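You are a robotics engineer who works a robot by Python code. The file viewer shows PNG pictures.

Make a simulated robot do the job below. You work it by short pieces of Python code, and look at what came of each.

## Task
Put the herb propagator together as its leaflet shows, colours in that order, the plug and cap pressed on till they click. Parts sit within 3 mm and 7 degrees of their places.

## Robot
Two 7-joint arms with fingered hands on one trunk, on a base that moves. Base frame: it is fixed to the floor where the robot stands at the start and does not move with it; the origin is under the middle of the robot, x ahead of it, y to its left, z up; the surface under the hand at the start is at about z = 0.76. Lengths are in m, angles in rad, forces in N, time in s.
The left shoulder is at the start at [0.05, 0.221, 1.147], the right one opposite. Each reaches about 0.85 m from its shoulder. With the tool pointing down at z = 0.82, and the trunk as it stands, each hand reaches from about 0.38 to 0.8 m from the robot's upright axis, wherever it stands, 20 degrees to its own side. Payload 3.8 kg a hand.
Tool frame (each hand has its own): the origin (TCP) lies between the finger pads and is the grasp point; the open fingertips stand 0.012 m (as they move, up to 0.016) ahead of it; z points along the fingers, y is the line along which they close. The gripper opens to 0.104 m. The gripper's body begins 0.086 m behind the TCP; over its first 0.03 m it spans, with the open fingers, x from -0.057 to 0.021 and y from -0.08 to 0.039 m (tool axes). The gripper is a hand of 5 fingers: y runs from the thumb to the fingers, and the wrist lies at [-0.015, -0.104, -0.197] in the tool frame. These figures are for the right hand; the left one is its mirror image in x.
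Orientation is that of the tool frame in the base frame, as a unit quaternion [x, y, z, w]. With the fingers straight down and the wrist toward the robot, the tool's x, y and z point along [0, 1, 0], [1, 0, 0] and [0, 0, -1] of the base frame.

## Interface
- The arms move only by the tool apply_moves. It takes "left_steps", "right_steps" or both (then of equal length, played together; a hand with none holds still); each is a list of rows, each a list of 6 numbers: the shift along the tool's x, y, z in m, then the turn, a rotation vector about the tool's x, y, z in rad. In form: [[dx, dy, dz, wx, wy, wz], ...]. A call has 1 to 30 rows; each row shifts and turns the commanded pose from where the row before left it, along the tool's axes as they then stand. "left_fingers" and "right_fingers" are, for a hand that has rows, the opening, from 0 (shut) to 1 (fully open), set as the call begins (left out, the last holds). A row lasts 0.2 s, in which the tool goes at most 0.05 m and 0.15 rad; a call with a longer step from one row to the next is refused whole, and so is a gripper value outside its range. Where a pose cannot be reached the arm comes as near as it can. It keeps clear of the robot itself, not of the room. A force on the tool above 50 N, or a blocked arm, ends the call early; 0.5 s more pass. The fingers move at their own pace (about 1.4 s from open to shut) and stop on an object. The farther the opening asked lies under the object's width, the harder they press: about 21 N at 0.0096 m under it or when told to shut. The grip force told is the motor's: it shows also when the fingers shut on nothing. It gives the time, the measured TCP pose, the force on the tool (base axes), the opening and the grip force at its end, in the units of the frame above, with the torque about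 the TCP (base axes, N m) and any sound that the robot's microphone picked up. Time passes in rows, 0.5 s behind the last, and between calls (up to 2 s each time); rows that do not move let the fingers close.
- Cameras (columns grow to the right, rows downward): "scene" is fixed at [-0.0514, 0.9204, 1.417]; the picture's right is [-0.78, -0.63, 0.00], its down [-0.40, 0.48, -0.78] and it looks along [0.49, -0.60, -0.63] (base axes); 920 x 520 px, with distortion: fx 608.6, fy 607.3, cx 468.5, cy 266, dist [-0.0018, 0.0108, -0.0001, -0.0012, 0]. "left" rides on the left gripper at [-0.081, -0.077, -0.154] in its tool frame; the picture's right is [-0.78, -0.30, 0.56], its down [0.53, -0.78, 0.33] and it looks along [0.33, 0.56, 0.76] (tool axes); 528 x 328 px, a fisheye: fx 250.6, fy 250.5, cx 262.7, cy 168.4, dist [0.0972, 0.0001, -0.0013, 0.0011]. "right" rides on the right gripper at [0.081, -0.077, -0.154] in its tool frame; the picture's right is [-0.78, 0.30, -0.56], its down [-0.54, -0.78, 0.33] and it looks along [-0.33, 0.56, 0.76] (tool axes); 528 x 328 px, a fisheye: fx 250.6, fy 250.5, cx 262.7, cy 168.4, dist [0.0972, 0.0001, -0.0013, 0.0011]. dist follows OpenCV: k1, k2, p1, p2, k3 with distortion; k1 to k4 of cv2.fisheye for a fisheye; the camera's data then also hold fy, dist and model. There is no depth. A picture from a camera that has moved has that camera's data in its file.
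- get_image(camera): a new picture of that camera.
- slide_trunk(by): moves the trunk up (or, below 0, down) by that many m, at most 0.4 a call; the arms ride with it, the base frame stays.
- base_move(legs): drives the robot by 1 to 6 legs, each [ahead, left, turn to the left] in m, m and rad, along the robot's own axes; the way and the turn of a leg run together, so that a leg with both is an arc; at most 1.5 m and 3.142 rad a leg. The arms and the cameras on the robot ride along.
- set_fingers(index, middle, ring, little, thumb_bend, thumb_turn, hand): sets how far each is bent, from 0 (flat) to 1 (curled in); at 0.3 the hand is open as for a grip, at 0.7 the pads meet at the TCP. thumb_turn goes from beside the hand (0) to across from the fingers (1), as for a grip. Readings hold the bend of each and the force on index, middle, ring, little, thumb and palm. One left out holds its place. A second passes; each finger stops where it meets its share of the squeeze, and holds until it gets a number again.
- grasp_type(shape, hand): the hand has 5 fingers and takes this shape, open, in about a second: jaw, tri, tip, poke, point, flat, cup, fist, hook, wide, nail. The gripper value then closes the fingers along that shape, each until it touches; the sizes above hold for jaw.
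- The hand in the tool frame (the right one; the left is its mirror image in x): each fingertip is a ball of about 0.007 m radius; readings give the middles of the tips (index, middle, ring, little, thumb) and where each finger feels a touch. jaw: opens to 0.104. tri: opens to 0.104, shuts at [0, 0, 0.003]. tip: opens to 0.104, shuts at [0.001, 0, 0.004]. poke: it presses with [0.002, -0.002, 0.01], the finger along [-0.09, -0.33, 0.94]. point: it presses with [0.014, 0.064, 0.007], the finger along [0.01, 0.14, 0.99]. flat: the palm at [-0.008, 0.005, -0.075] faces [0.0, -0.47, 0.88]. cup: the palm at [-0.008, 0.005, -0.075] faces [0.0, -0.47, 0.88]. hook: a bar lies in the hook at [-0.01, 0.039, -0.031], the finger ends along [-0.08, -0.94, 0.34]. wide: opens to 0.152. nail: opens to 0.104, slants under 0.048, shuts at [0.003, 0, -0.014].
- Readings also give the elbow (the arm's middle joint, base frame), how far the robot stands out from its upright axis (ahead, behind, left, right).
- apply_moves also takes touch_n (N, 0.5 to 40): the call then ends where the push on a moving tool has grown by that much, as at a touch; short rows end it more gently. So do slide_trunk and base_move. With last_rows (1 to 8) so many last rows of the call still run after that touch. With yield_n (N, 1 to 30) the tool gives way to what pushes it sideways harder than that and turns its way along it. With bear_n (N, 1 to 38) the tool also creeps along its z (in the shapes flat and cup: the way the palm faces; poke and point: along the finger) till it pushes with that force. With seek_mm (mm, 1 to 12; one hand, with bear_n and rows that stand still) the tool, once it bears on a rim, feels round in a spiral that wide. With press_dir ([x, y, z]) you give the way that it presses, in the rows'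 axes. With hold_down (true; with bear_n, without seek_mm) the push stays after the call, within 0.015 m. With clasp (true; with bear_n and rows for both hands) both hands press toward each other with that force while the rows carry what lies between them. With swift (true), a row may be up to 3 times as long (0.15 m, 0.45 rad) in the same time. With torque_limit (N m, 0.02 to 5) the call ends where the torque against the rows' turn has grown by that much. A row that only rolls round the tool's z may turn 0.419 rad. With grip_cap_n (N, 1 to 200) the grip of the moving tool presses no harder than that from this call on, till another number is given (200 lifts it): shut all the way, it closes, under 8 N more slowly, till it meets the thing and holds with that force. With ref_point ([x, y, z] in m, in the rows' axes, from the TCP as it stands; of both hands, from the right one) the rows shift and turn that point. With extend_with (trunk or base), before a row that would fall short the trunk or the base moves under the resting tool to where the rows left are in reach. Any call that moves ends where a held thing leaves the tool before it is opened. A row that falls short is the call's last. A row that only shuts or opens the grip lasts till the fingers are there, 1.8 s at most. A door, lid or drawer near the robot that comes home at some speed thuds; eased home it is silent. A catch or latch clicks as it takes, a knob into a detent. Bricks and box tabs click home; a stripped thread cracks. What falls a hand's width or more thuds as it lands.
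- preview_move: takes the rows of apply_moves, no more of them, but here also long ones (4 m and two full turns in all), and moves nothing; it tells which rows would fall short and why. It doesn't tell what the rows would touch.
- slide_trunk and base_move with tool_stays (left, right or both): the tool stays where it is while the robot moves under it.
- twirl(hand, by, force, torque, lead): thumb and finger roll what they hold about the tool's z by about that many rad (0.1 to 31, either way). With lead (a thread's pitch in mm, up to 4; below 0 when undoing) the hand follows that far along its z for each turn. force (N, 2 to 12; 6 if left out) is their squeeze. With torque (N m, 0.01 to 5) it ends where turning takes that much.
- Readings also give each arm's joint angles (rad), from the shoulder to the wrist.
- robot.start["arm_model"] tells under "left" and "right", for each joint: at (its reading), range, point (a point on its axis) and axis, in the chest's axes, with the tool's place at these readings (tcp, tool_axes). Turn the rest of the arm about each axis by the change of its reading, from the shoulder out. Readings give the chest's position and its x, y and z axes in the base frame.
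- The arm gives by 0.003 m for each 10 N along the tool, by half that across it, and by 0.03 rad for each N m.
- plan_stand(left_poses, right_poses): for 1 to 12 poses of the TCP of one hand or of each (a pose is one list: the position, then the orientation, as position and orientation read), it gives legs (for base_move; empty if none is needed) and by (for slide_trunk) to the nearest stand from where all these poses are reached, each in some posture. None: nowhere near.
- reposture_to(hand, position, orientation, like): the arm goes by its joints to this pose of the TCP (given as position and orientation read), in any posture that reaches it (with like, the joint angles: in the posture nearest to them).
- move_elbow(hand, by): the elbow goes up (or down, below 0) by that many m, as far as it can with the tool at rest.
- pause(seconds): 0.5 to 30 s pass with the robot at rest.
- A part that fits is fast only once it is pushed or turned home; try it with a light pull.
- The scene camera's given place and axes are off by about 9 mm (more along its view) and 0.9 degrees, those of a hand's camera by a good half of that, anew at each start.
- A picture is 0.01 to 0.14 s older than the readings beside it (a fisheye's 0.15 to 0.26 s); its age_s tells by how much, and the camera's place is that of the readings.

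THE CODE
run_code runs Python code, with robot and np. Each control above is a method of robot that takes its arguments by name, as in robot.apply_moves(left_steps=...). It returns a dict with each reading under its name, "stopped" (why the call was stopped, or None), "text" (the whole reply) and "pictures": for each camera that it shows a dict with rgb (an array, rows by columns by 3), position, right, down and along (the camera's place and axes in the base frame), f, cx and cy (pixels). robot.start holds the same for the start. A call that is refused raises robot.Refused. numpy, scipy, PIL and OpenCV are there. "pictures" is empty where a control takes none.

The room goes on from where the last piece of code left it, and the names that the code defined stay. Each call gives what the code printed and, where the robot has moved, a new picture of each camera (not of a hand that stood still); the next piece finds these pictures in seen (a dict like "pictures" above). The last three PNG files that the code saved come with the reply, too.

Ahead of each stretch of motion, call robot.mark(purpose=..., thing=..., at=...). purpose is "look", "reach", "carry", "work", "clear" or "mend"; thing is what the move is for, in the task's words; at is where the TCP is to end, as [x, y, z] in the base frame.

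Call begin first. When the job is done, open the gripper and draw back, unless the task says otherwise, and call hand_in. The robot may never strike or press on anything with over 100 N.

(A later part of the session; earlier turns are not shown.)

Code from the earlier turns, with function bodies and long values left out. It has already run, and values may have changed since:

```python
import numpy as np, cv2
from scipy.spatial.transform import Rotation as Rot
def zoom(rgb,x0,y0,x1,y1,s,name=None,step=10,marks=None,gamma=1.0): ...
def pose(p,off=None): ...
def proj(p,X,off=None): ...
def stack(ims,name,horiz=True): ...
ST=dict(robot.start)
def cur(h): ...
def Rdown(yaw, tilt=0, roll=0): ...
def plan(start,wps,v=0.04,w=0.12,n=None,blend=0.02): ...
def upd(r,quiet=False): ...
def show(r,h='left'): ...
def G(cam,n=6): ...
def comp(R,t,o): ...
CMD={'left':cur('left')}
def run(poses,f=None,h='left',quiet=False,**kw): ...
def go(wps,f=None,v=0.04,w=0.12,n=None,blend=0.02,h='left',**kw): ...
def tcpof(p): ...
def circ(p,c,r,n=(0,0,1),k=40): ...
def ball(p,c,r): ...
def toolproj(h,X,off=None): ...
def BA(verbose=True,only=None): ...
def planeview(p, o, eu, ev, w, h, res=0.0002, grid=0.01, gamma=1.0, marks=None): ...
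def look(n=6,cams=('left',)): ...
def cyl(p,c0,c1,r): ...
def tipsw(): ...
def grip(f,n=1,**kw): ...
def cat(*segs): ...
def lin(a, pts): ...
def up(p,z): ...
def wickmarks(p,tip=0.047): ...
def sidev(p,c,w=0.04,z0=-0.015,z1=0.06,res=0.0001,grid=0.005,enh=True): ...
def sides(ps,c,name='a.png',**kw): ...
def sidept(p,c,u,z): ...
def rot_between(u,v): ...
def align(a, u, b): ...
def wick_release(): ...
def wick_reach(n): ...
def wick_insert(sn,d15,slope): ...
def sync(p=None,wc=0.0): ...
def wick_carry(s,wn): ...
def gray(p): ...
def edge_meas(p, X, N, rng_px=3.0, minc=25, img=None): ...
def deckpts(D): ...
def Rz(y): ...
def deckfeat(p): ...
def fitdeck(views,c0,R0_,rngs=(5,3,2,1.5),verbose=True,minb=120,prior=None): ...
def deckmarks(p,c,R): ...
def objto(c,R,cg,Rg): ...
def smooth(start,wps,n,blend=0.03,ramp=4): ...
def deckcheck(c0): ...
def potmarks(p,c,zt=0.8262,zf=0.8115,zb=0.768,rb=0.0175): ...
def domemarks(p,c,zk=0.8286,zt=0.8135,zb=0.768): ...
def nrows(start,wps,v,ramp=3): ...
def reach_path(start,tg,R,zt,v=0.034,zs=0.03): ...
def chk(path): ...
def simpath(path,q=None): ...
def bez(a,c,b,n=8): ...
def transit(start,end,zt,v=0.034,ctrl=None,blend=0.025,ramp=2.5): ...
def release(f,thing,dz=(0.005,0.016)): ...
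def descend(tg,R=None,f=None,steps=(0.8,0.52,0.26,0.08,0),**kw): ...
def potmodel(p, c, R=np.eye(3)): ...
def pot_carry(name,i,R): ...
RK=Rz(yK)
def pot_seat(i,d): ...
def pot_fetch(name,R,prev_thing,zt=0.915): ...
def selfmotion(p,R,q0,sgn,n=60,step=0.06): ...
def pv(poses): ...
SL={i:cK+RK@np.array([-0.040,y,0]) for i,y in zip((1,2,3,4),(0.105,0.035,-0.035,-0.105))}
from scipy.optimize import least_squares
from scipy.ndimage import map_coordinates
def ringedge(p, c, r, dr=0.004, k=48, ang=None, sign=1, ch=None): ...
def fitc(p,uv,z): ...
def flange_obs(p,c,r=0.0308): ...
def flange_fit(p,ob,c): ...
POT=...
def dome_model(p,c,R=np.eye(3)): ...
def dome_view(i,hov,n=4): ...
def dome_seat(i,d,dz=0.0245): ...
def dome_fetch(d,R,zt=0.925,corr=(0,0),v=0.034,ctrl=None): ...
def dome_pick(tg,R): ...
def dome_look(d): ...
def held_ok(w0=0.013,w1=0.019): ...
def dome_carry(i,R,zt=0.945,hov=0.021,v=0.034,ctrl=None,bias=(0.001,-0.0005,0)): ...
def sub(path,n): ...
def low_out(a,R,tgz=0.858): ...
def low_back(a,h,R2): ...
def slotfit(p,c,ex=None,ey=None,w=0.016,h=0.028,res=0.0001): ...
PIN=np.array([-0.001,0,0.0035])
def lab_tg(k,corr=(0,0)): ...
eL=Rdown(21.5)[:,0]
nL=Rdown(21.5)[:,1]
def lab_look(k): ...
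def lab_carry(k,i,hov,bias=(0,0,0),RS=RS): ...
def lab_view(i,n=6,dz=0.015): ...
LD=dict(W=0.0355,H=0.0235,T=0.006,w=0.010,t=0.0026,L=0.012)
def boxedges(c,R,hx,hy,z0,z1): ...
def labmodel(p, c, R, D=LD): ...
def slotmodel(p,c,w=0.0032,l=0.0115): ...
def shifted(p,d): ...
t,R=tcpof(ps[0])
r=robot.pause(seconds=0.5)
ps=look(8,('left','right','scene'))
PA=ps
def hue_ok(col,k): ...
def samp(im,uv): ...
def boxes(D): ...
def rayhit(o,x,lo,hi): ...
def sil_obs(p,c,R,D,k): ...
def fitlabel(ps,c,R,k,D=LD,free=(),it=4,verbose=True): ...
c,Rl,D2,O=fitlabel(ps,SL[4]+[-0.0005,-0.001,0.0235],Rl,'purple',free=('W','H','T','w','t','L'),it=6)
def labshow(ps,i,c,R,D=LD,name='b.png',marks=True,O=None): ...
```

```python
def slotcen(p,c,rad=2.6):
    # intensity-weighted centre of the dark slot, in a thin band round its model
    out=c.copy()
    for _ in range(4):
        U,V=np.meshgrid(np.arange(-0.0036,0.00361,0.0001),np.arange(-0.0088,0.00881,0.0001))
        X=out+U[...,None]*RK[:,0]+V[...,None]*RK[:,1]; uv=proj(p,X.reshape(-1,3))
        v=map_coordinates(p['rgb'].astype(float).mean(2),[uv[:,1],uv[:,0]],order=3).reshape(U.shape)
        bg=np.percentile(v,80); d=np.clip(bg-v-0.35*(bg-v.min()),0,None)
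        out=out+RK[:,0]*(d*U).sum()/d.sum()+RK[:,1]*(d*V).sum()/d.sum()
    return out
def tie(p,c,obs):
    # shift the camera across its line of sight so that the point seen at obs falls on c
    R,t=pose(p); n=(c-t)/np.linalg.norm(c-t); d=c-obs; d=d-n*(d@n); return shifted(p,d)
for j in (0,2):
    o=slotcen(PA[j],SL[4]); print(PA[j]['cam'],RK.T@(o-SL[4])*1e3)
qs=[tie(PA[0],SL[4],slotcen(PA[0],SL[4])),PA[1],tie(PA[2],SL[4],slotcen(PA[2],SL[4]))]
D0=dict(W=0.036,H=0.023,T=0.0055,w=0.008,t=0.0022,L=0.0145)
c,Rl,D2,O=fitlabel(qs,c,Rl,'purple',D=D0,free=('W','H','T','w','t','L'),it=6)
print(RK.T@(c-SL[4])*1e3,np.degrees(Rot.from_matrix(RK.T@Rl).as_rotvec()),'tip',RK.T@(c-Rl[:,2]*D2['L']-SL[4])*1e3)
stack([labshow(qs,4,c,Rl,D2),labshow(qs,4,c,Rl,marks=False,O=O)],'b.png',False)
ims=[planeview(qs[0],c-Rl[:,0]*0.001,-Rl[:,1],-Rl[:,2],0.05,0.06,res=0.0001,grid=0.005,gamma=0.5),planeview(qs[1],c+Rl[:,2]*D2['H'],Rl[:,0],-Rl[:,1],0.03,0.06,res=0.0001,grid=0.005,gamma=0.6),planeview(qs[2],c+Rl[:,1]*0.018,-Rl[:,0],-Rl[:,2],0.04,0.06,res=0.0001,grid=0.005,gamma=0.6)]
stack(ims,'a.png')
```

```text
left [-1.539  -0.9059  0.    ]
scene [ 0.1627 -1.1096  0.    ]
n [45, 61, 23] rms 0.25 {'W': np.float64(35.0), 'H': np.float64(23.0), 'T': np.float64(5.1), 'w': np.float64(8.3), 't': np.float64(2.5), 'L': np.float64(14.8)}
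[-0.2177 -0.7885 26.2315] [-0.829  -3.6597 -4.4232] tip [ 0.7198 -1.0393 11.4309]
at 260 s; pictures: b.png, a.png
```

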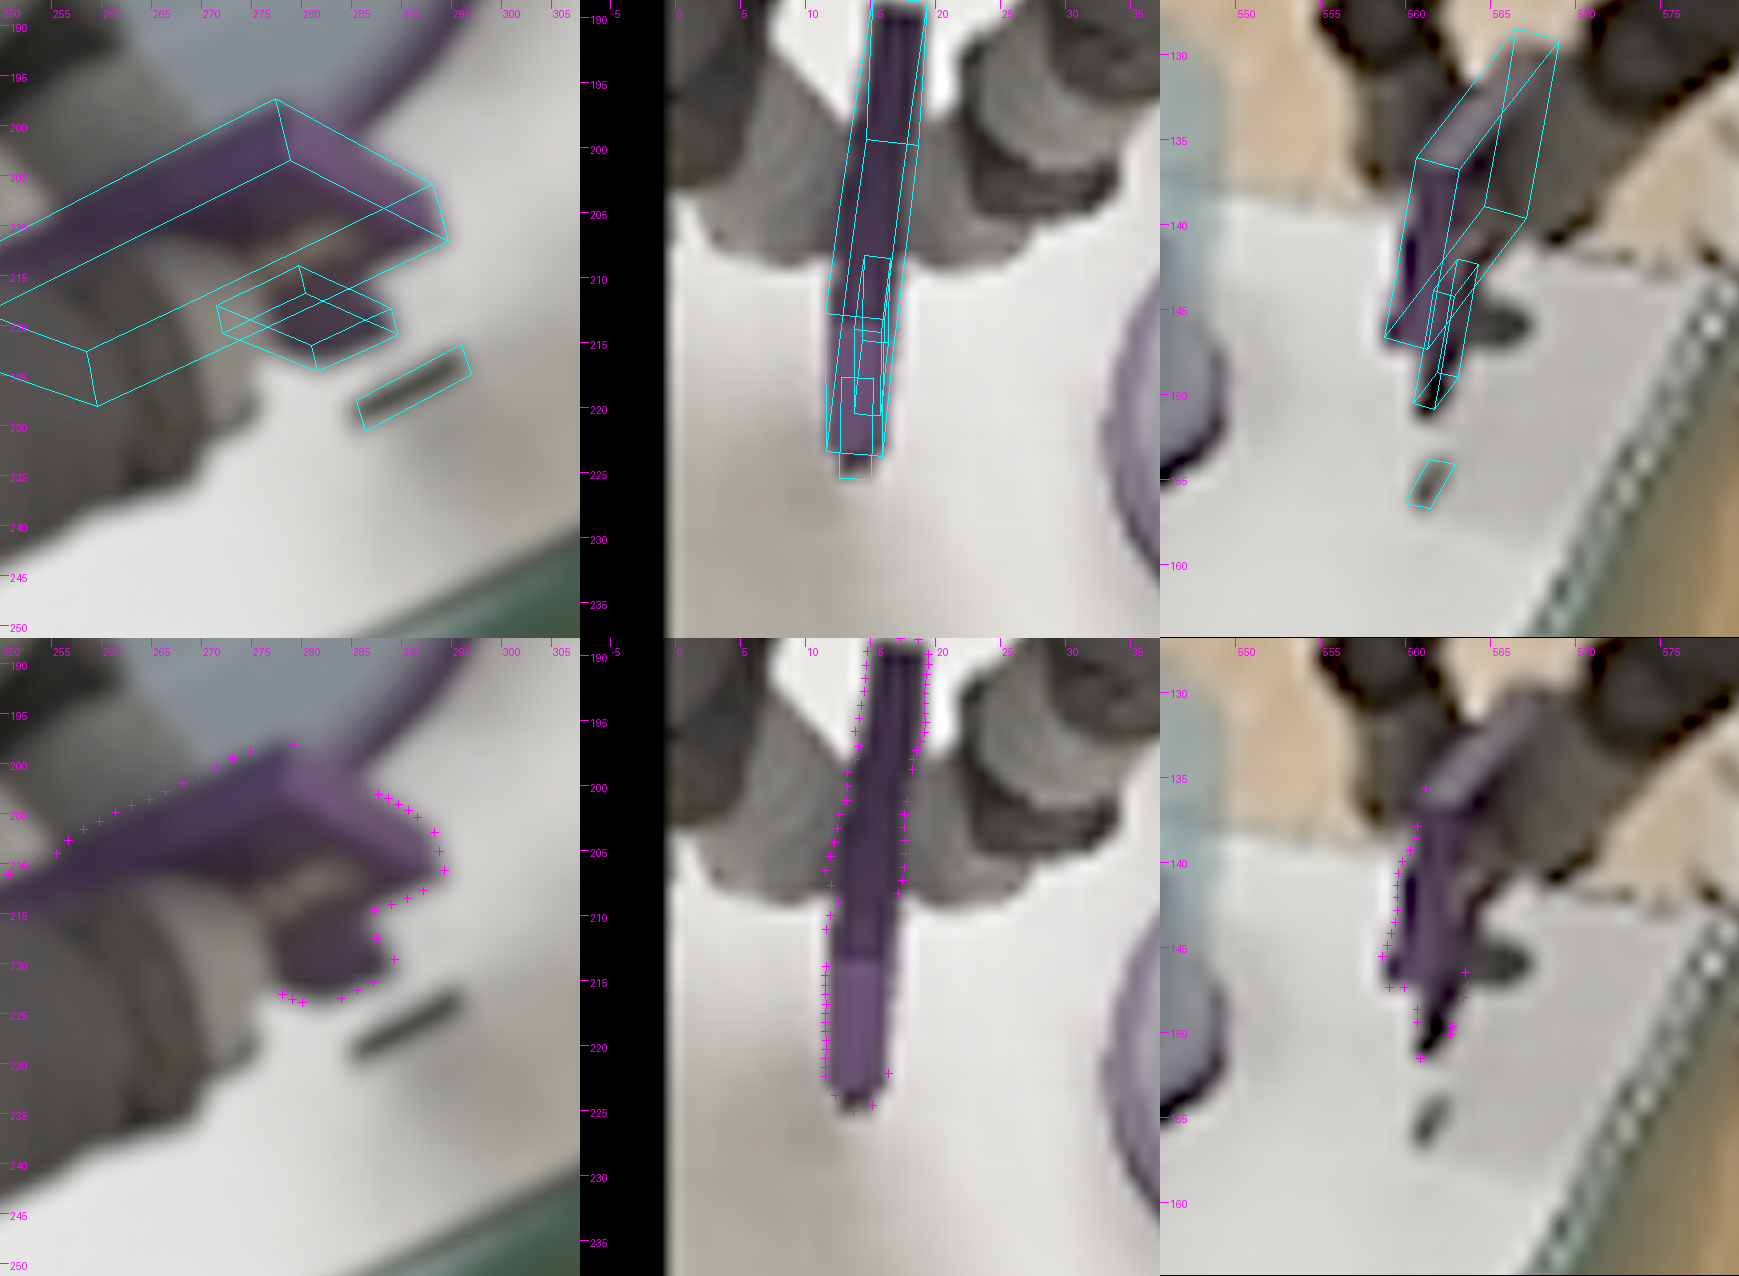

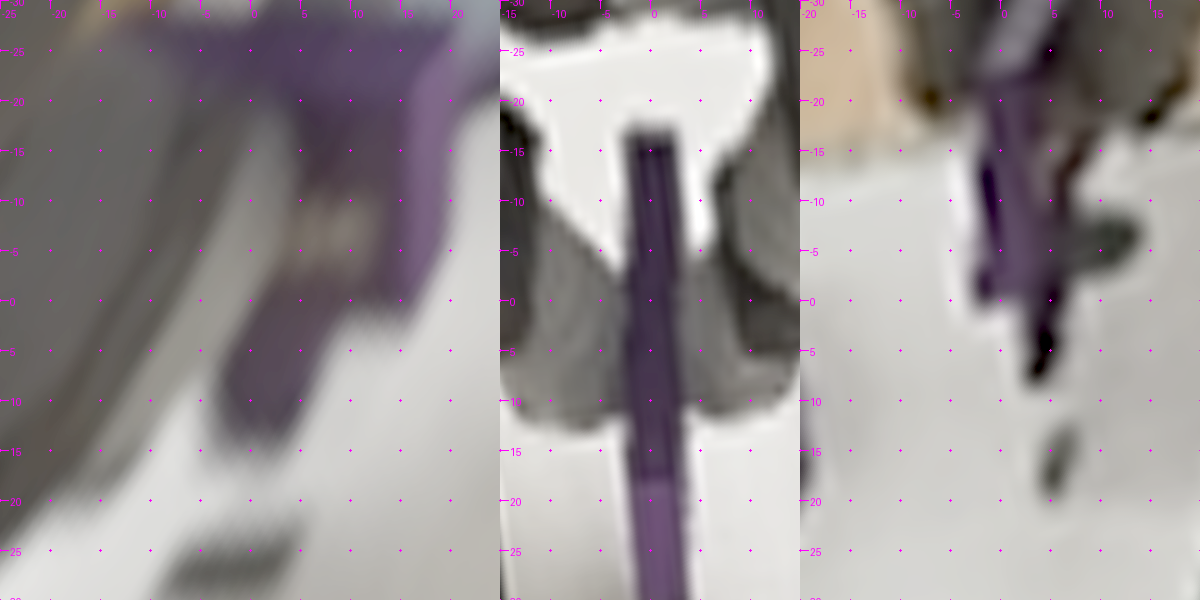

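```python
LD=dict(W=0.0355,H=0.023,T=0.0053,w=0.0083,t=0.0024,L=0.015)
def lab_move(i,tip_off,rv_deg,goal,n=3):
    # tip_off, goal: deck axes, mm from the slot; rv_deg: turn about deck axes
    t,R=CMD['left']; tm,_=tcpof(LASTL)
    a=SL[i]+RK@np.array(tip_off)*1e-3+(t-tm); b=SL[i]+RK@np.array(goal)*1e-3+(t-tm)
    Q=Rot.from_rotvec(RK@np.radians(rv_deg)).as_matrix()
    return (b+Q@(t-a),Q@R)
def lab_meas(i,k,c0,R0_,tie_right=False,pause=True,show_=True):
    global LASTL
    if pause: upd(robot.pause(seconds=0.5),True)
    ps=look(8,('left','right','scene')); LASTL=ps[0]
    return ps
LASTL=PA[0]
robot.mark(purpose='carry',thing='purple label',at=up(CMD['left'][0],0.857).tolist())
tgt=lab_move(4,(0.9,-0.6,10.5),(0.3,2.0,3.8),(0,0,3.0))
r=run(plan(CMD['left'],[tgt],n=4))
ps=lab_meas(4,'purple',None,None)
Rl2=RK@Rot.from_rotvec(np.radians([0,-1.7,-0.5])).as_matrix()
qs=[ps[0],ps[1],shifted(ps[2],pose(qs[2])[1]-pose(PA[2])[1])]
c,Rl,D2,O=fitlabel(qs,SL[4]+[0,0,0.018],Rl2,'purple',D=LD,it=6)
print(RK.T@(c-SL[4])*1e3,np.degrees(Rot.from_matrix(RK.T@Rl).as_rotvec()),'tip',RK.T@(c-Rl[:,2]*D2['L']-SL[4])*1e3)
stack([labshow(qs,4,c,Rl,D2),labshow(qs,4,c,Rl,marks=False,O=O)],'b.png',False)
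_=sides(qs,SL[4],'a.png',w=0.04,z0=-0.02,z1=0.04,res=0.00008)
```

```text
t 261.1 stop: None | pos [ 0.4989 -0.031   0.8747] zax [ 0.092  0.044 -0.995] yaw 21.9 F [0.3, 0.2, -0.5] M [0.01, 0.01, 0.0] open 0.0021 grip 10.1 ff [9.6, 0.0, 0.0, 0.1, 9.7, 0.0]
    {'left_touch': [[-0.0003, 0.002, 0.0038], None, None, None, [0.0003, -0.0028, 0.0023]], "left joints allow a turn about the tool's z of": [2.618, -0.524]}
    cmd [ 0.5    -0.0298  0.8726] meas-cmd [-0.0011 -0.0012  0.0021] [-0.0013  0.0026  0.0022]
cam-implied tcp [ 0.5003 -0.0312  0.8734] minus cmd [ 0.0003 -0.0014  0.0008] [-0.0001  0.0021  0.0006]
n [45, 62, 23] rms 0.34 {}
[-0.3224 -0.5904 16.8413] [-1.5588 -0.8795 -0.6016] tip [-0.0943 -0.9996  1.8486]
at 262 s; pictures: scene, left, b.png, a.png
```

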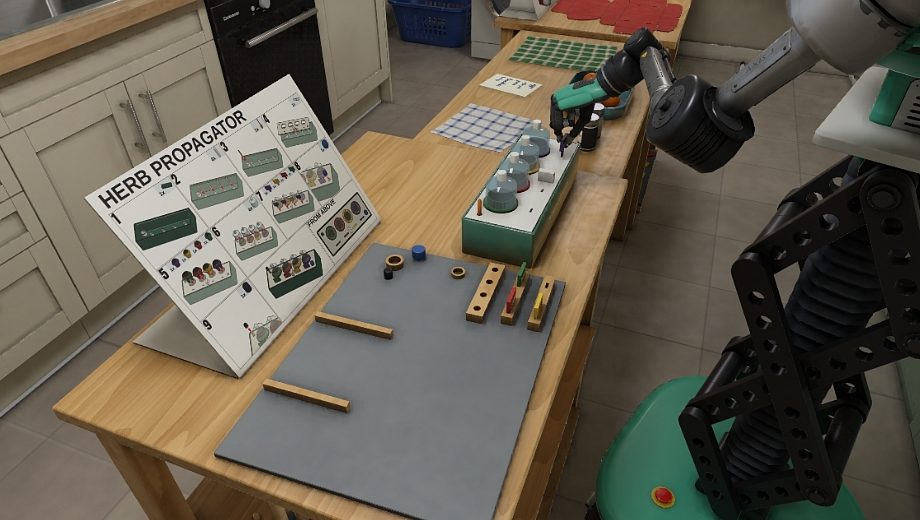

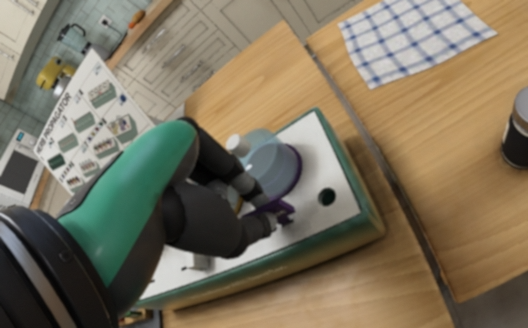

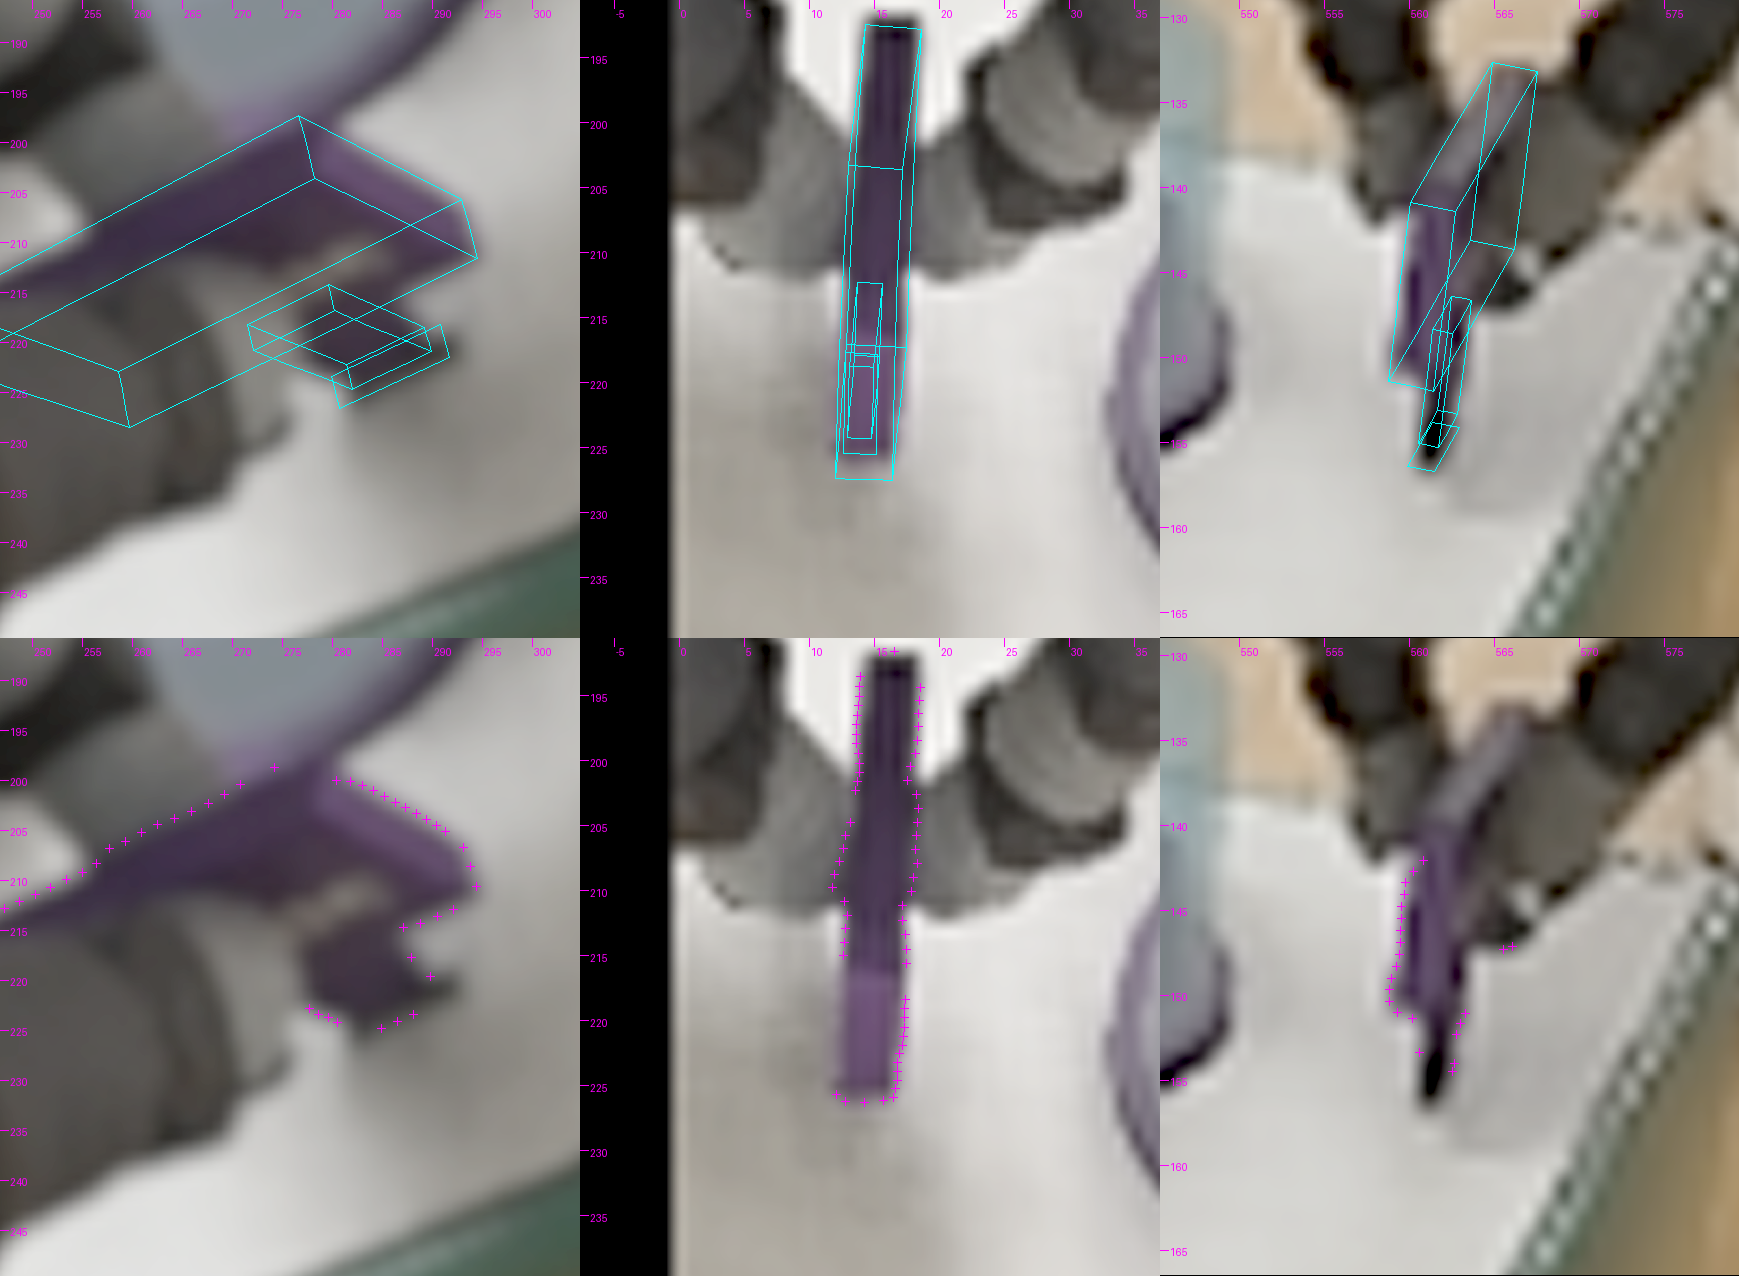

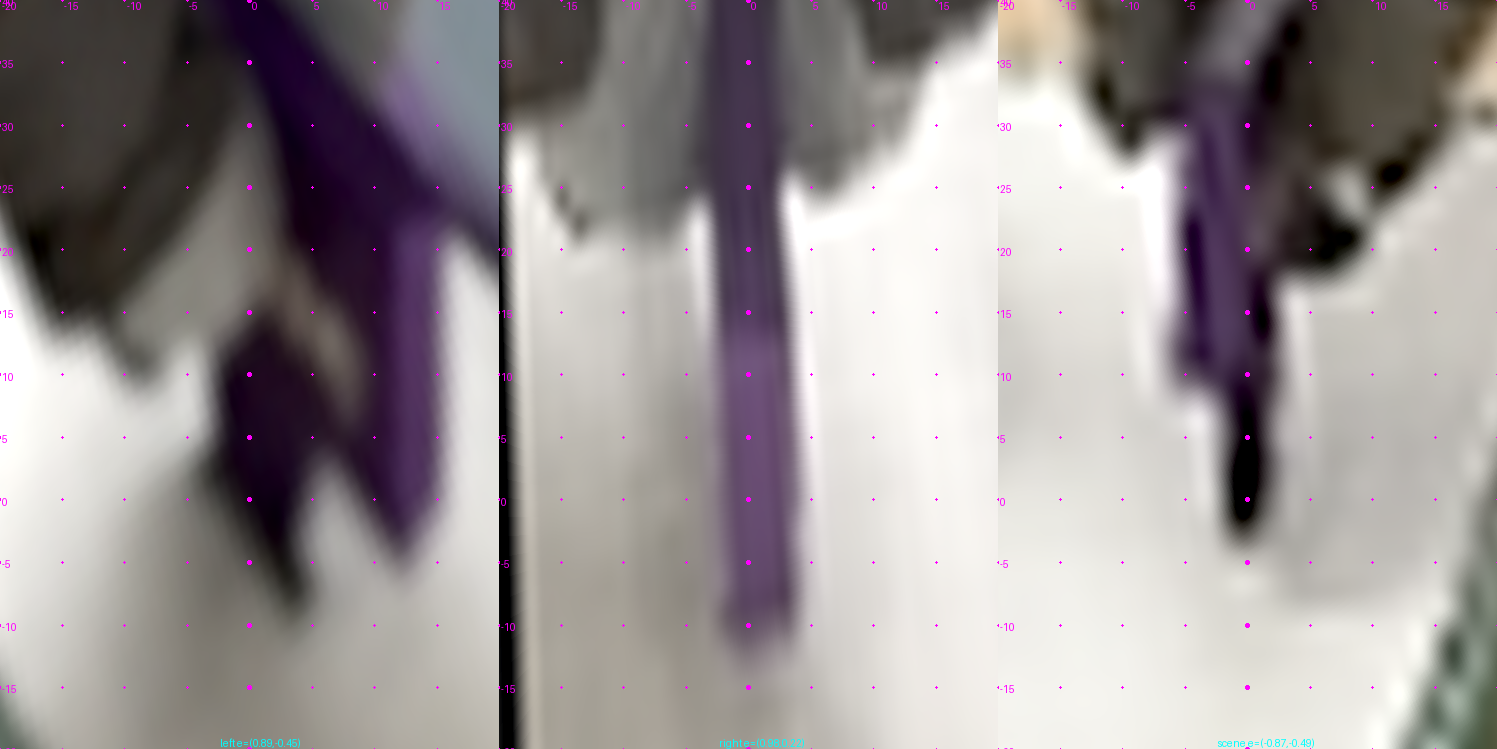

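```python
def lab_insert(i,d,h,tn=3):
    # d: correction in deck axes (mm); h: height of the plate's lower edge over the deck (mm)
    t1=CMD['left'][0]+RK@np.array([d[0],d[1],-0.5])*1e-3
    zs=[1.5,3,4.5,6.5,9,12,h-3,h-1.5,h,h+1]
    z0=cur('left')[0][2]
    r=run(lin(CMD['left'],[t1]+[t1-[0,0,x*1e-3] for x in zs]),touch_n=tn)
    print('sank %.1f mm'%((z0-cur('left')[0][2])*1e3))
    return r
r=lab_insert(4,(0,0.6),17.5)
ps=look(6,('left','right','scene'))
c,Rl,D2,O=fitlabel(ps,SL[4]+[0,0,max(0,cur('left')[0][2]-0.8565)],RK,'purple',D=LD,it=6)
print(RK.T@(c-SL[4])*1e3,np.degrees(Rot.from_matrix(RK.T@Rl).as_rotvec()))
stack([labshow(ps,4,SL[4],RK,LD),labshow(ps,4,SL[4],RK,marks=False)],'b.png',False)
```

```text
t 264.3 stop: None | pos [ 0.4991 -0.0301  0.8549] zax [ 0.095  0.044 -0.994] yaw 21.9 F [0.1, -0.9, 2.4] M [0.03, -0.04, -0.02] open 0.0021 grip 9.7 ff [10.7, 0.0, 0.1, 0.1, 10.0, 0.0]
    {'left_touch': [[-0.0004, 0.0024, 0.004], None, None, None, [-0.0001, -0.0018, 0.0027]], "left joints allow a turn about the tool's z of": [2.443, -0.524]}
    cmd [ 0.4998 -0.0292  0.8536] meas-cmd [-0.0007 -0.0009  0.0013] [-0.0007 -0.0003  0.0011]
sank 19.2 mm
cam-implied tcp [ 0.4993 -0.0309  0.8559] minus cmd [-0.0005 -0.0016  0.0024] [ 0.0009 -0.0004  0.0011]
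n [38, 60, 16] rms 0.23 {}
[-0.0175  0.6967 -1.8622] [-0.4142 -1.6216 -0.0542]
at 264 s; pictures: scene, left, b.png
```

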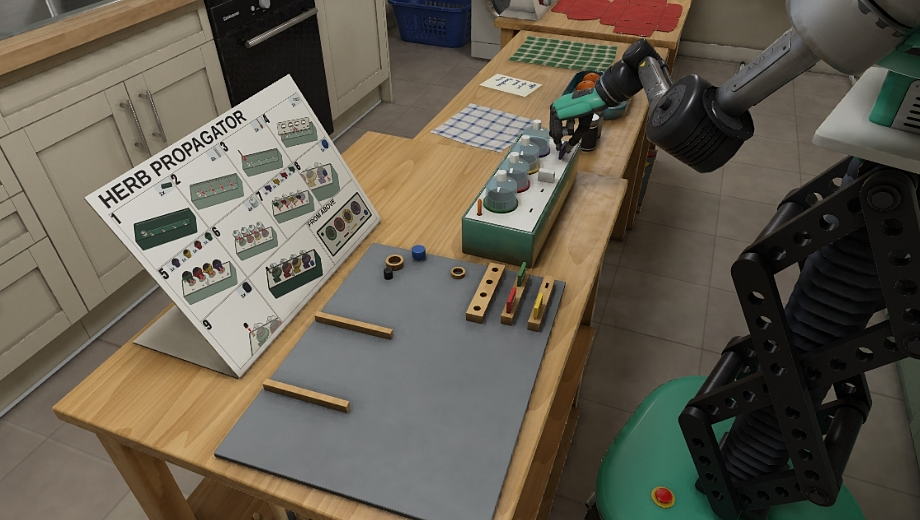

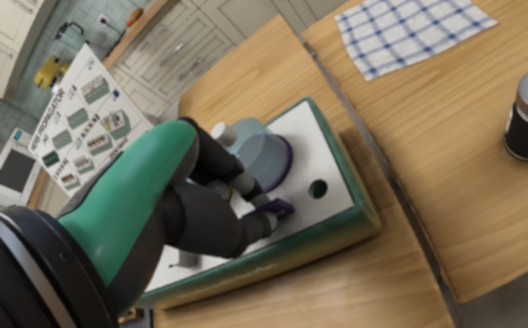

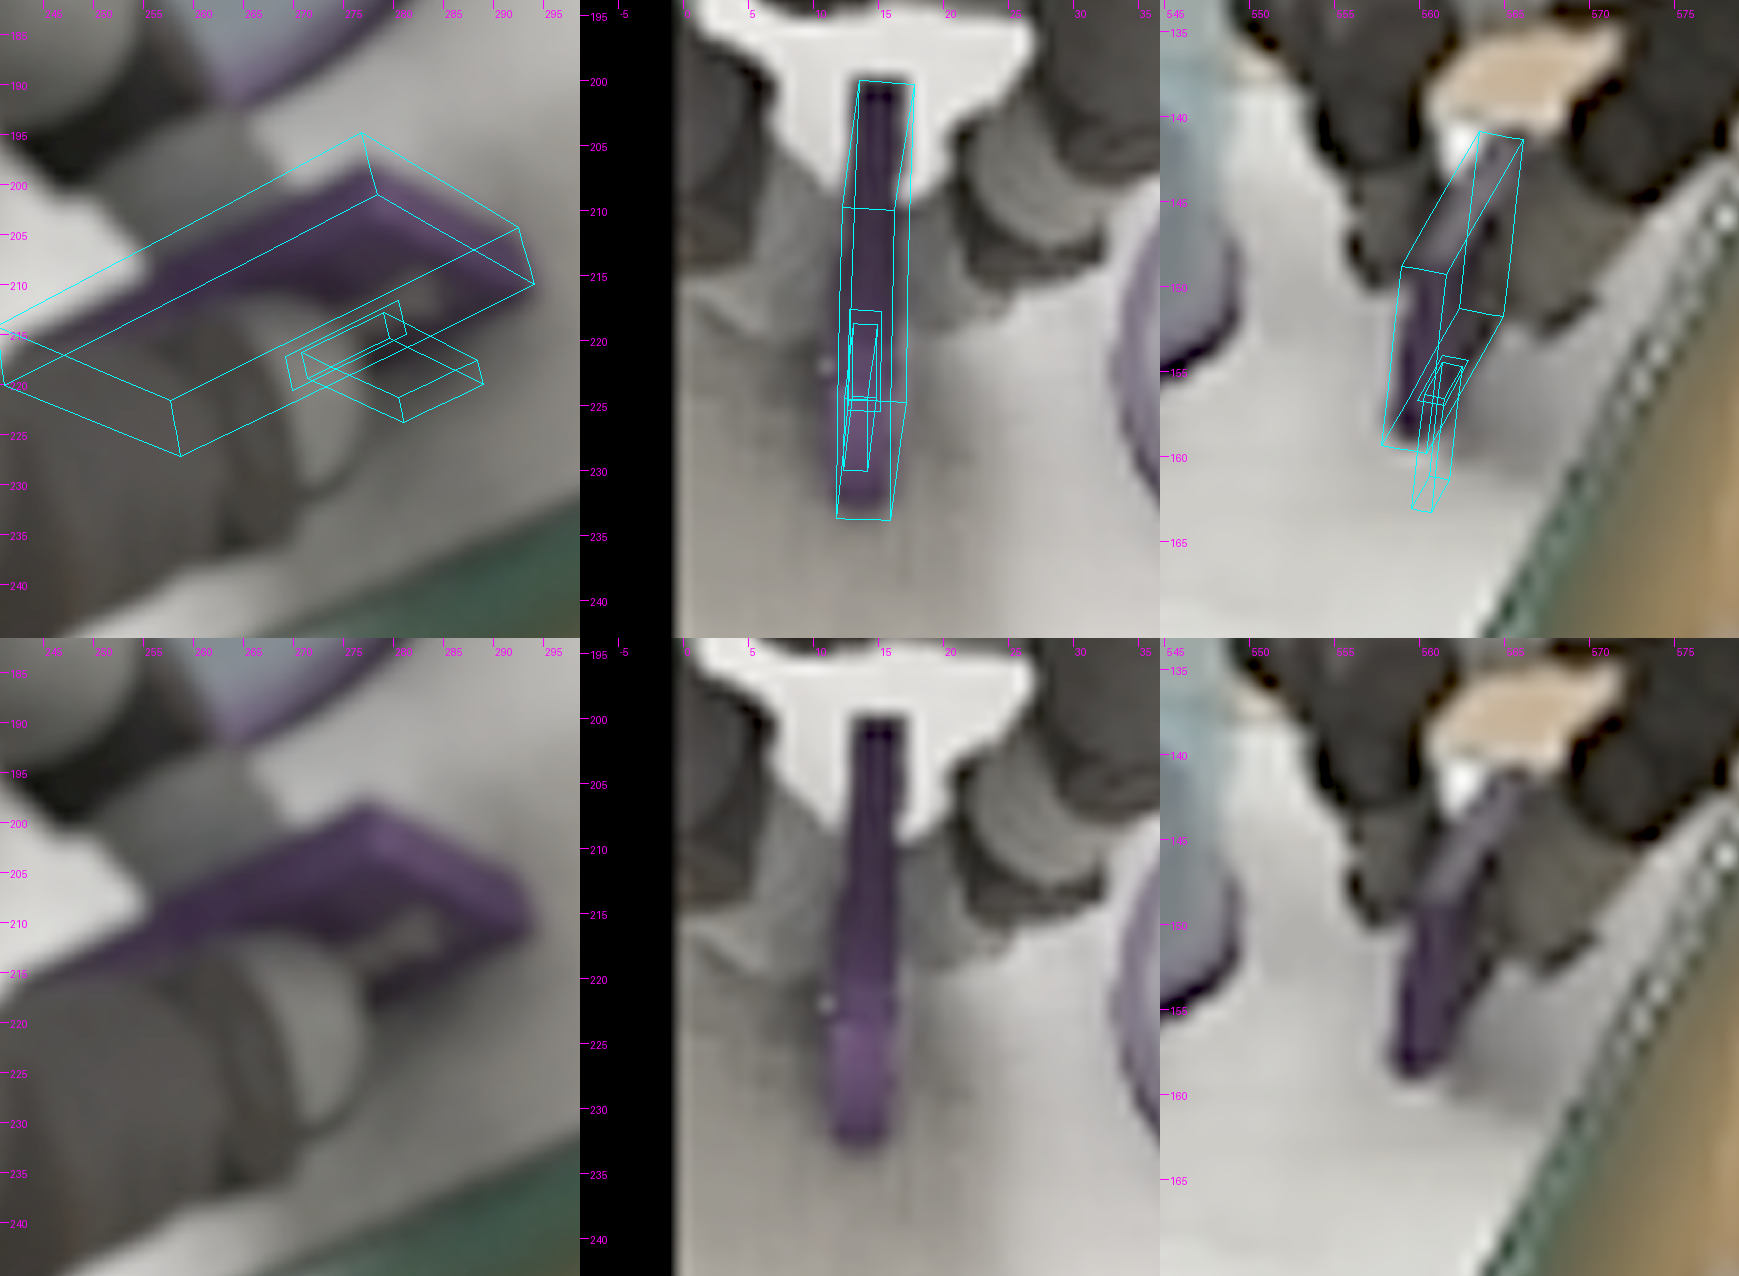

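```python
RL=Rdown(25.5,6); RS=Rdown(22.1,6)
def lab_release(k):
    p0=CMD['left'][0].copy(); b=-RK[:,0]
    robot.mark(purpose='clear',thing=k+' label',at=(p0+[0,0,0.024]).tolist())
    return run(lin(CMD['left'],[p0+[0,0,0.0005],p0+b*0.0005+[0,0,0.002],p0+b*0.001+[0,0,0.009],p0+b*0.001+[0,0,0.024]]),f=0.085)
def lab_fetch(k,corr=(-0.0005,0)):
    sync(wc=0.3); tg=lab_tg(k,corr); a=CMD['left']
    wps=[(up(a[0]-RK[:,0]*0.01,0.893),a[1]),(up(tg,0.89),RL),(up(tg,0.836),RL)]
    path=smooth(a,wps,min(30,nrows(a,wps,0.032,2.5)),0.025,ramp=2.5); assert chk(path)
    robot.mark(purpose='reach',thing=k+' label',at=tg.tolist())
    r=run(path,f=0.2); assert r['stopped'] is None; print(ST['left_joint angles']); sync(wc=0.3)
    return tg
lab_release('purple')
tg=lab_fetch('yellow')
ps=lab_look('yellow')
ims=[]
for p in ps[1:]:
    u=proj(p,SL[4]+[0,0,0.015]); s={'right':7,'scene':10}[p['cam']]; hw=350/s
    ims.append(zoom(p['rgb'],u[0]-hw*0.6,u[1]-hw,u[0]+hw*1.4,u[1]+hw,s,gamma=0.7,marks=labmodel(p,SL[4],RK)[:12]+dome_model(p,up(POT[4],0.8393))) if p['cam']=='right' else zoom(p['rgb'],u[0]-hw*1.4,u[1]-hw,u[0]+hw*0.6,u[1]+hw,s,gamma=0.7,marks=labmodel(p,SL[4],RK)[:12]+dome_model(p,up(POT[4],0.8393))))
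_=stack(ims,'b.png')
```

```text
t 266.2 stop: None | pos [ 0.4995 -0.0294  0.8774] zax [ 0.095  0.044 -0.994] yaw 21.9 F [0.3, -1.3, 0.5] M [0.0, -0.04, -0.02] open 0.0079 grip 0.0 ff [0.1, 0.1, 0.0, 0.0, 0.0, 0.1]
    {"left joints allow a turn about the tool's z of": [2.618, -0.698]}
    cmd [ 0.4989 -0.0295  0.8776] meas-cmd [ 0.0006  0.0001 -0.0002] [-0.0008 -0.0002  0.0022]
18 rows, max 0.031 every row is in reach
t 270.3 stop: None | pos [0.3062 0.3285 0.8364] zax [ 0.097  0.045 -0.994] yaw 25.6 F [-0.2, 0.5, 0.7] M [0.02, 0.0, 0.03] open 0.0192 grip 0.0 ff [0.0, 0.1, 0.0, 0.0, 0.0, 0.0]
    {"left joints allow a turn about the tool's z of": [1.047, -1.92]}
    cmd [0.3067 0.3289 0.836 ] meas-cmd [-0.0005 -0.0004  0.0004] [ 0.     -0.0027  0.0019]
[-0.108, 1.286, -0.871, 2.131, -0.216, -1.063, 1.88]
cam-implied tcp [0.3059 0.329  0.8374] minus cmd [-0.0003  0.0002  0.0008] [-0.001  -0.0005  0.0014]
at 270 s; pictures: scene, left, a.png, b.png
```

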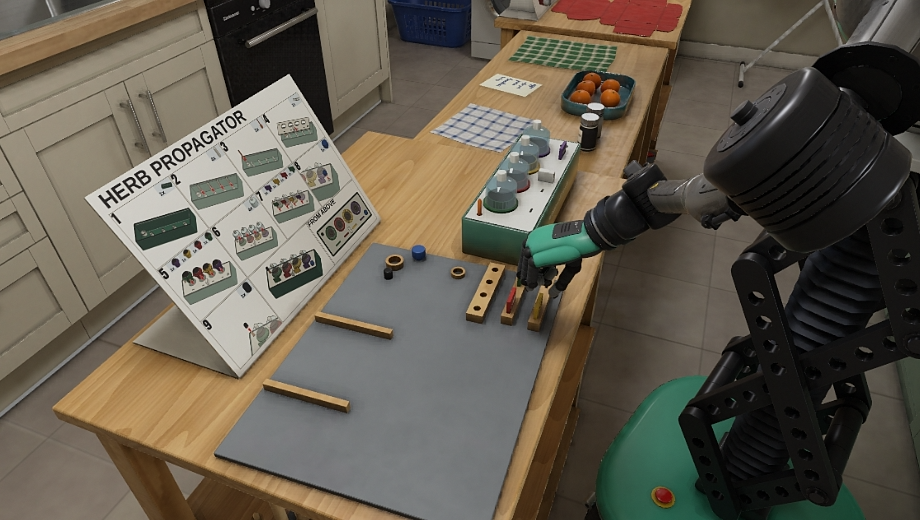

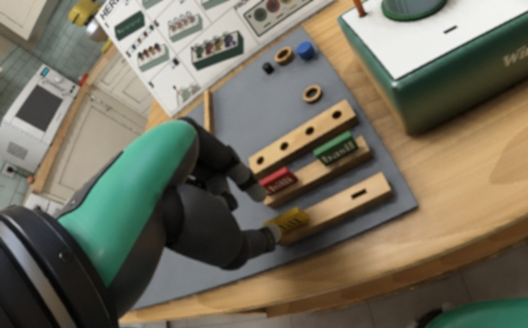

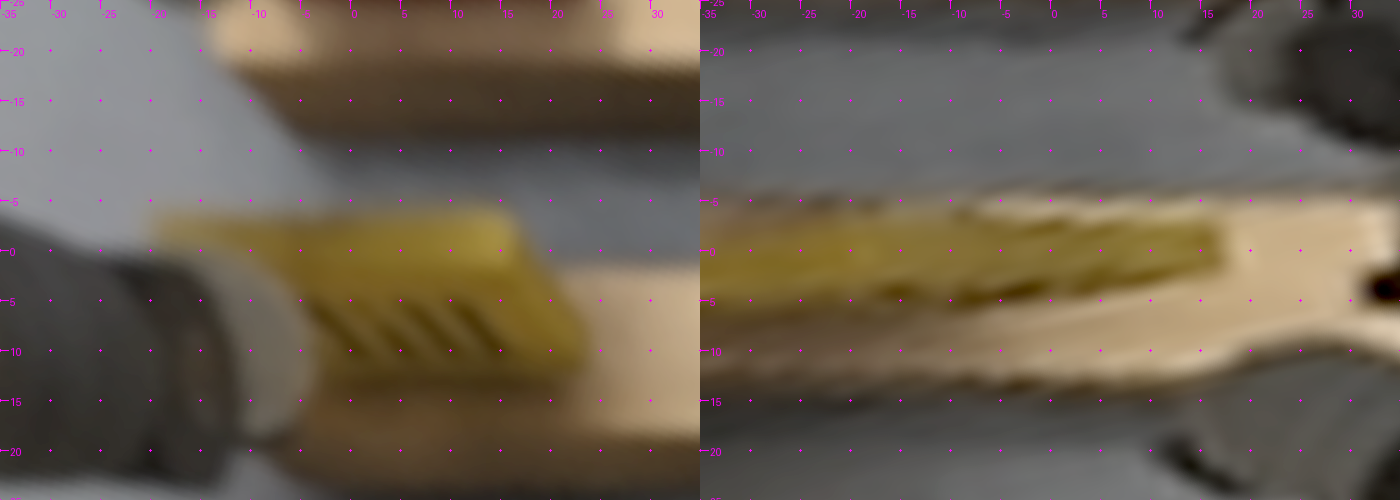

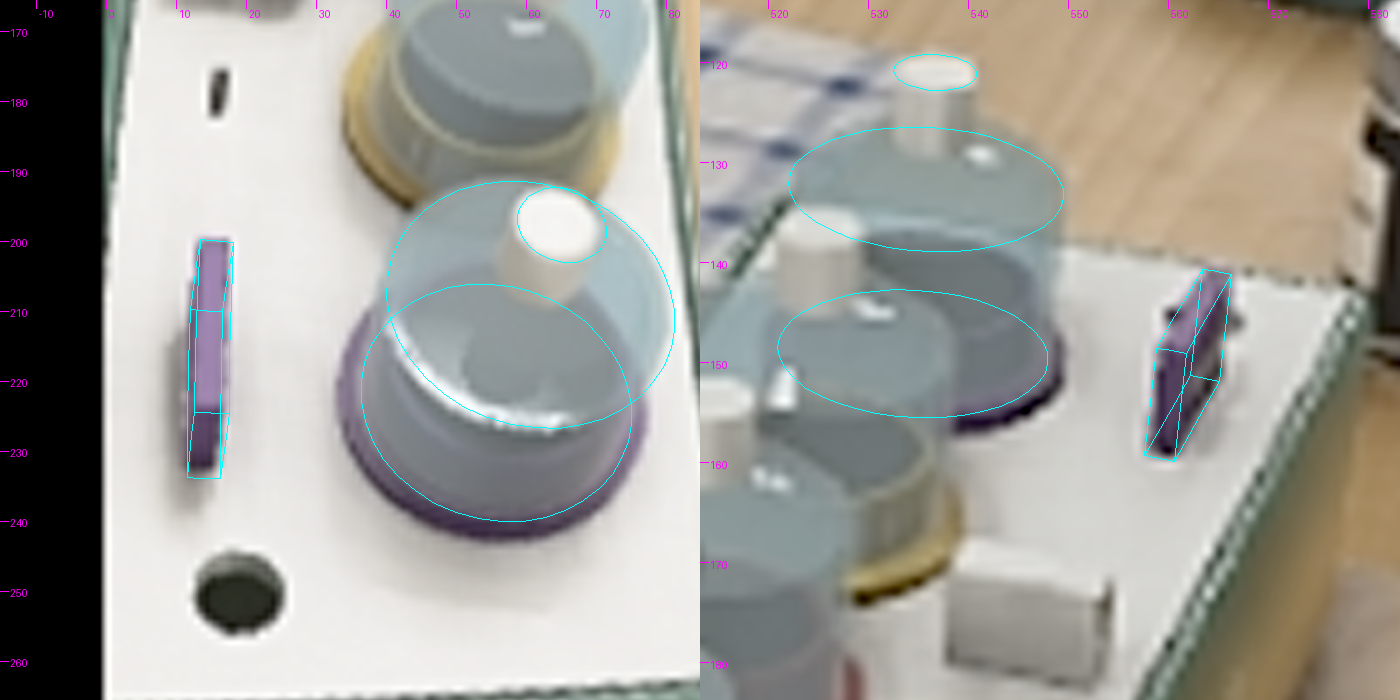

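```python
TIE={}
for i in (1,2,3):
    for p in ps[1:]:
        o=slotcen(p,SL[i]); print(i,p['cam'],(RK.T@(o-SL[i])*1e3).round(2))
        TIE[i,p['cam']]=pose(tie(p,SL[i],o))[1]-pose(p)[1]
TIE[3,'scene']=(TIE[2,'scene']+pose(qs[2])[1]-pose(PA[2])[1])/2
c_=0.001*eL+0.0005*nL; tg=lab_tg('yellow',c_[:2])
r=descend(tg,RL); assert r['stopped'] is None
r=grip(0.0,grip_cap_n=10); held_ok(0.003,0.008)
def lab_carry(k,i,hov=0.878,bias=(0,0,0)):
    sync(wc=0.6); p0,R0_=CMD['left']
    tc=np.array([x for x in ST['left_touch'] if x is not None]).mean(0); tc[0]=-0.0005
    h=up(SL[i],hov)-(RS@tc)*[1,1,0]-RK[:,0]*0.0008+bias
    wps=[(up(p0,0.907),R0_),(up(h,0.907),RS),(h,RS)]
    path=smooth(CMD['left'],wps,min(30,nrows(CMD['left'],wps,0.03,4)),0.02,ramp=4); assert chk(path)
    robot.mark(purpose='carry',thing=k+' label',at=up(h,0.856).tolist())
    run(path); print(ST['left_fingertips'],ST['left_joint angles'])
def lab_measure(k,i,tieleft=True,pause=True):
    global LASTL
    if pause: upd(robot.pause(seconds=0.5),True)
    ps=look(8,('left','right','scene')); LASTL=ps[0]
    qs=[ps[0]]+[shifted(p,TIE[i,p['cam']]) for p in ps[1:]]
    if tieleft:
        o=slotcen(ps[0],SL[i]); print('left sees slot at',(RK.T@(o-SL[i])*1e3).round(2)); qs[0]=tie(ps[0],SL[i],o)
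    t,R=tcpof(ps[0]); c0=t+R@PIN-[0,0,0.0165]
    c,Rl,D2,O=fitlabel(qs,c0,RK,k,D=LD,it=7)
    tip=RK.T@(c-Rl[:,2]*LD['L']-SL[i])*1e3; rv=np.degrees(Rot.from_matrix(RK.T@Rl).as_rotvec())
    print('plate',(RK.T@(c-SL[i])*1e3).round(2),'rot',rv.round(1),'tip',tip.round(2))
    stack([labshow(qs,i,c,Rl,LD),labshow(qs,i,c,Rl,marks=False,O=O)],'b.png',False)
    sides(qs,SL[i],'a.png',w=0.04,z0=-0.02,z1=0.04,res=0.00008)
    return qs,tip,rv
lab_carry('yellow',3)
qs3,tip,rv=lab_measure('yellow',3)
```

```text
1 right [-0.28 -0.15  0.  ]
1 scene [-0.   -0.27  0.  ]
2 right [-0.3  -0.29  0.  ]
2 scene [0.15 0.51 0.  ]
3 right [-0.3   0.32  0.  ]
3 scene [-5.16  9.13  0.  ]
t 271.8 stop: None | pos [0.3083 0.3296 0.8077] zax [ 0.097  0.045 -0.994] yaw 25.6 F [0.2, -0.7, 0.2] M [0.05, -0.01, 0.03] open 0.0192 grip 0.1 ff [0.0, 0.1, 0.0, 0.1, 0.0, 0.1]
    {"left joints allow a turn about the tool's z of": [1.047, -2.094]}
    cmd [0.3073 0.33   0.8083] meas-cmd [ 0.001  -0.0004 -0.0006] [ 0.     -0.0027  0.0019]
t 273.3 stop: None | pos [0.3082 0.3297 0.8077] zax [ 0.097  0.045 -0.994] yaw 25.6 F [0.9, 0.0, -0.3] M [0.0, 0.01, 0.01] open 0.0018 grip 10.0 ff [9.8, 0.0, 0.0, 0.1, 9.2, 0.0]
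    {'left_mean force': [0.15, -0.01, 0.26], 'left_touch': [[-0.0019, 0.003, 0.0037], None, None, None, [-0.0009, -0.0039, 0.0026]], "left joints allow a turn about the tool's z of": [1.047, -2.094]}
    cmd [0.3073 0.33   0.8083] meas-cmd [ 0.0009 -0.0003 -0.0006] [ 0.     -0.0027  0.0019]
20 rows, max 0.029 every row is in reach
t 277.8 stop: None | pos [0.4775 0.0364 0.8782] zax [ 0.105  0.037 -0.994] yaw 21.8 F [-0.4, -0.4, 0.5] M [0.01, 0.0, 0.02] open 0.0018 grip 10.2 ff [9.3, 0.0, 0.0, 0.1, 9.4, 0.1]
    {'left_touch': [[-0.0019, 0.0029, 0.0039], None, None, None, [-0.0017, -0.0035, 0.0035]], "left joints allow a turn about the tool's z of": [3.142, -1.222]}
    cmd [0.4781 0.0364 0.878 ] meas-cmd [-0.0006  0.      0.0002] [-0.0013 -0.0079 -0.0056]
[[-0.0032, 0.0067, 0.0044], [0.008, -0.0025, -0.0588], [0.0241, -0.0052, -0.0668], [0.0376, -0.0048, -0.0712], [-0.002, -0.0085, 0.0034]] [0.496, 0.255, -1.04, 1.574, -0.202, -1.466, 1.395]
cam-implied tcp [0.4769 0.0343 0.8776] minus cmd [-0.0012 -0.002  -0.0004] [ 0.0002 -0.0065 -0.0052]
left sees slot at [ 0.45 -0.56  0.  ]
n [46, 58, 41] rms 0.42 {}
plate [-1.62 -1.75 18.5 ] rot [-3.2  1.4 -0.4] tip [-2.   -2.59  3.53]
at 278 s; pictures: scene, left, b.png, a.png
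```

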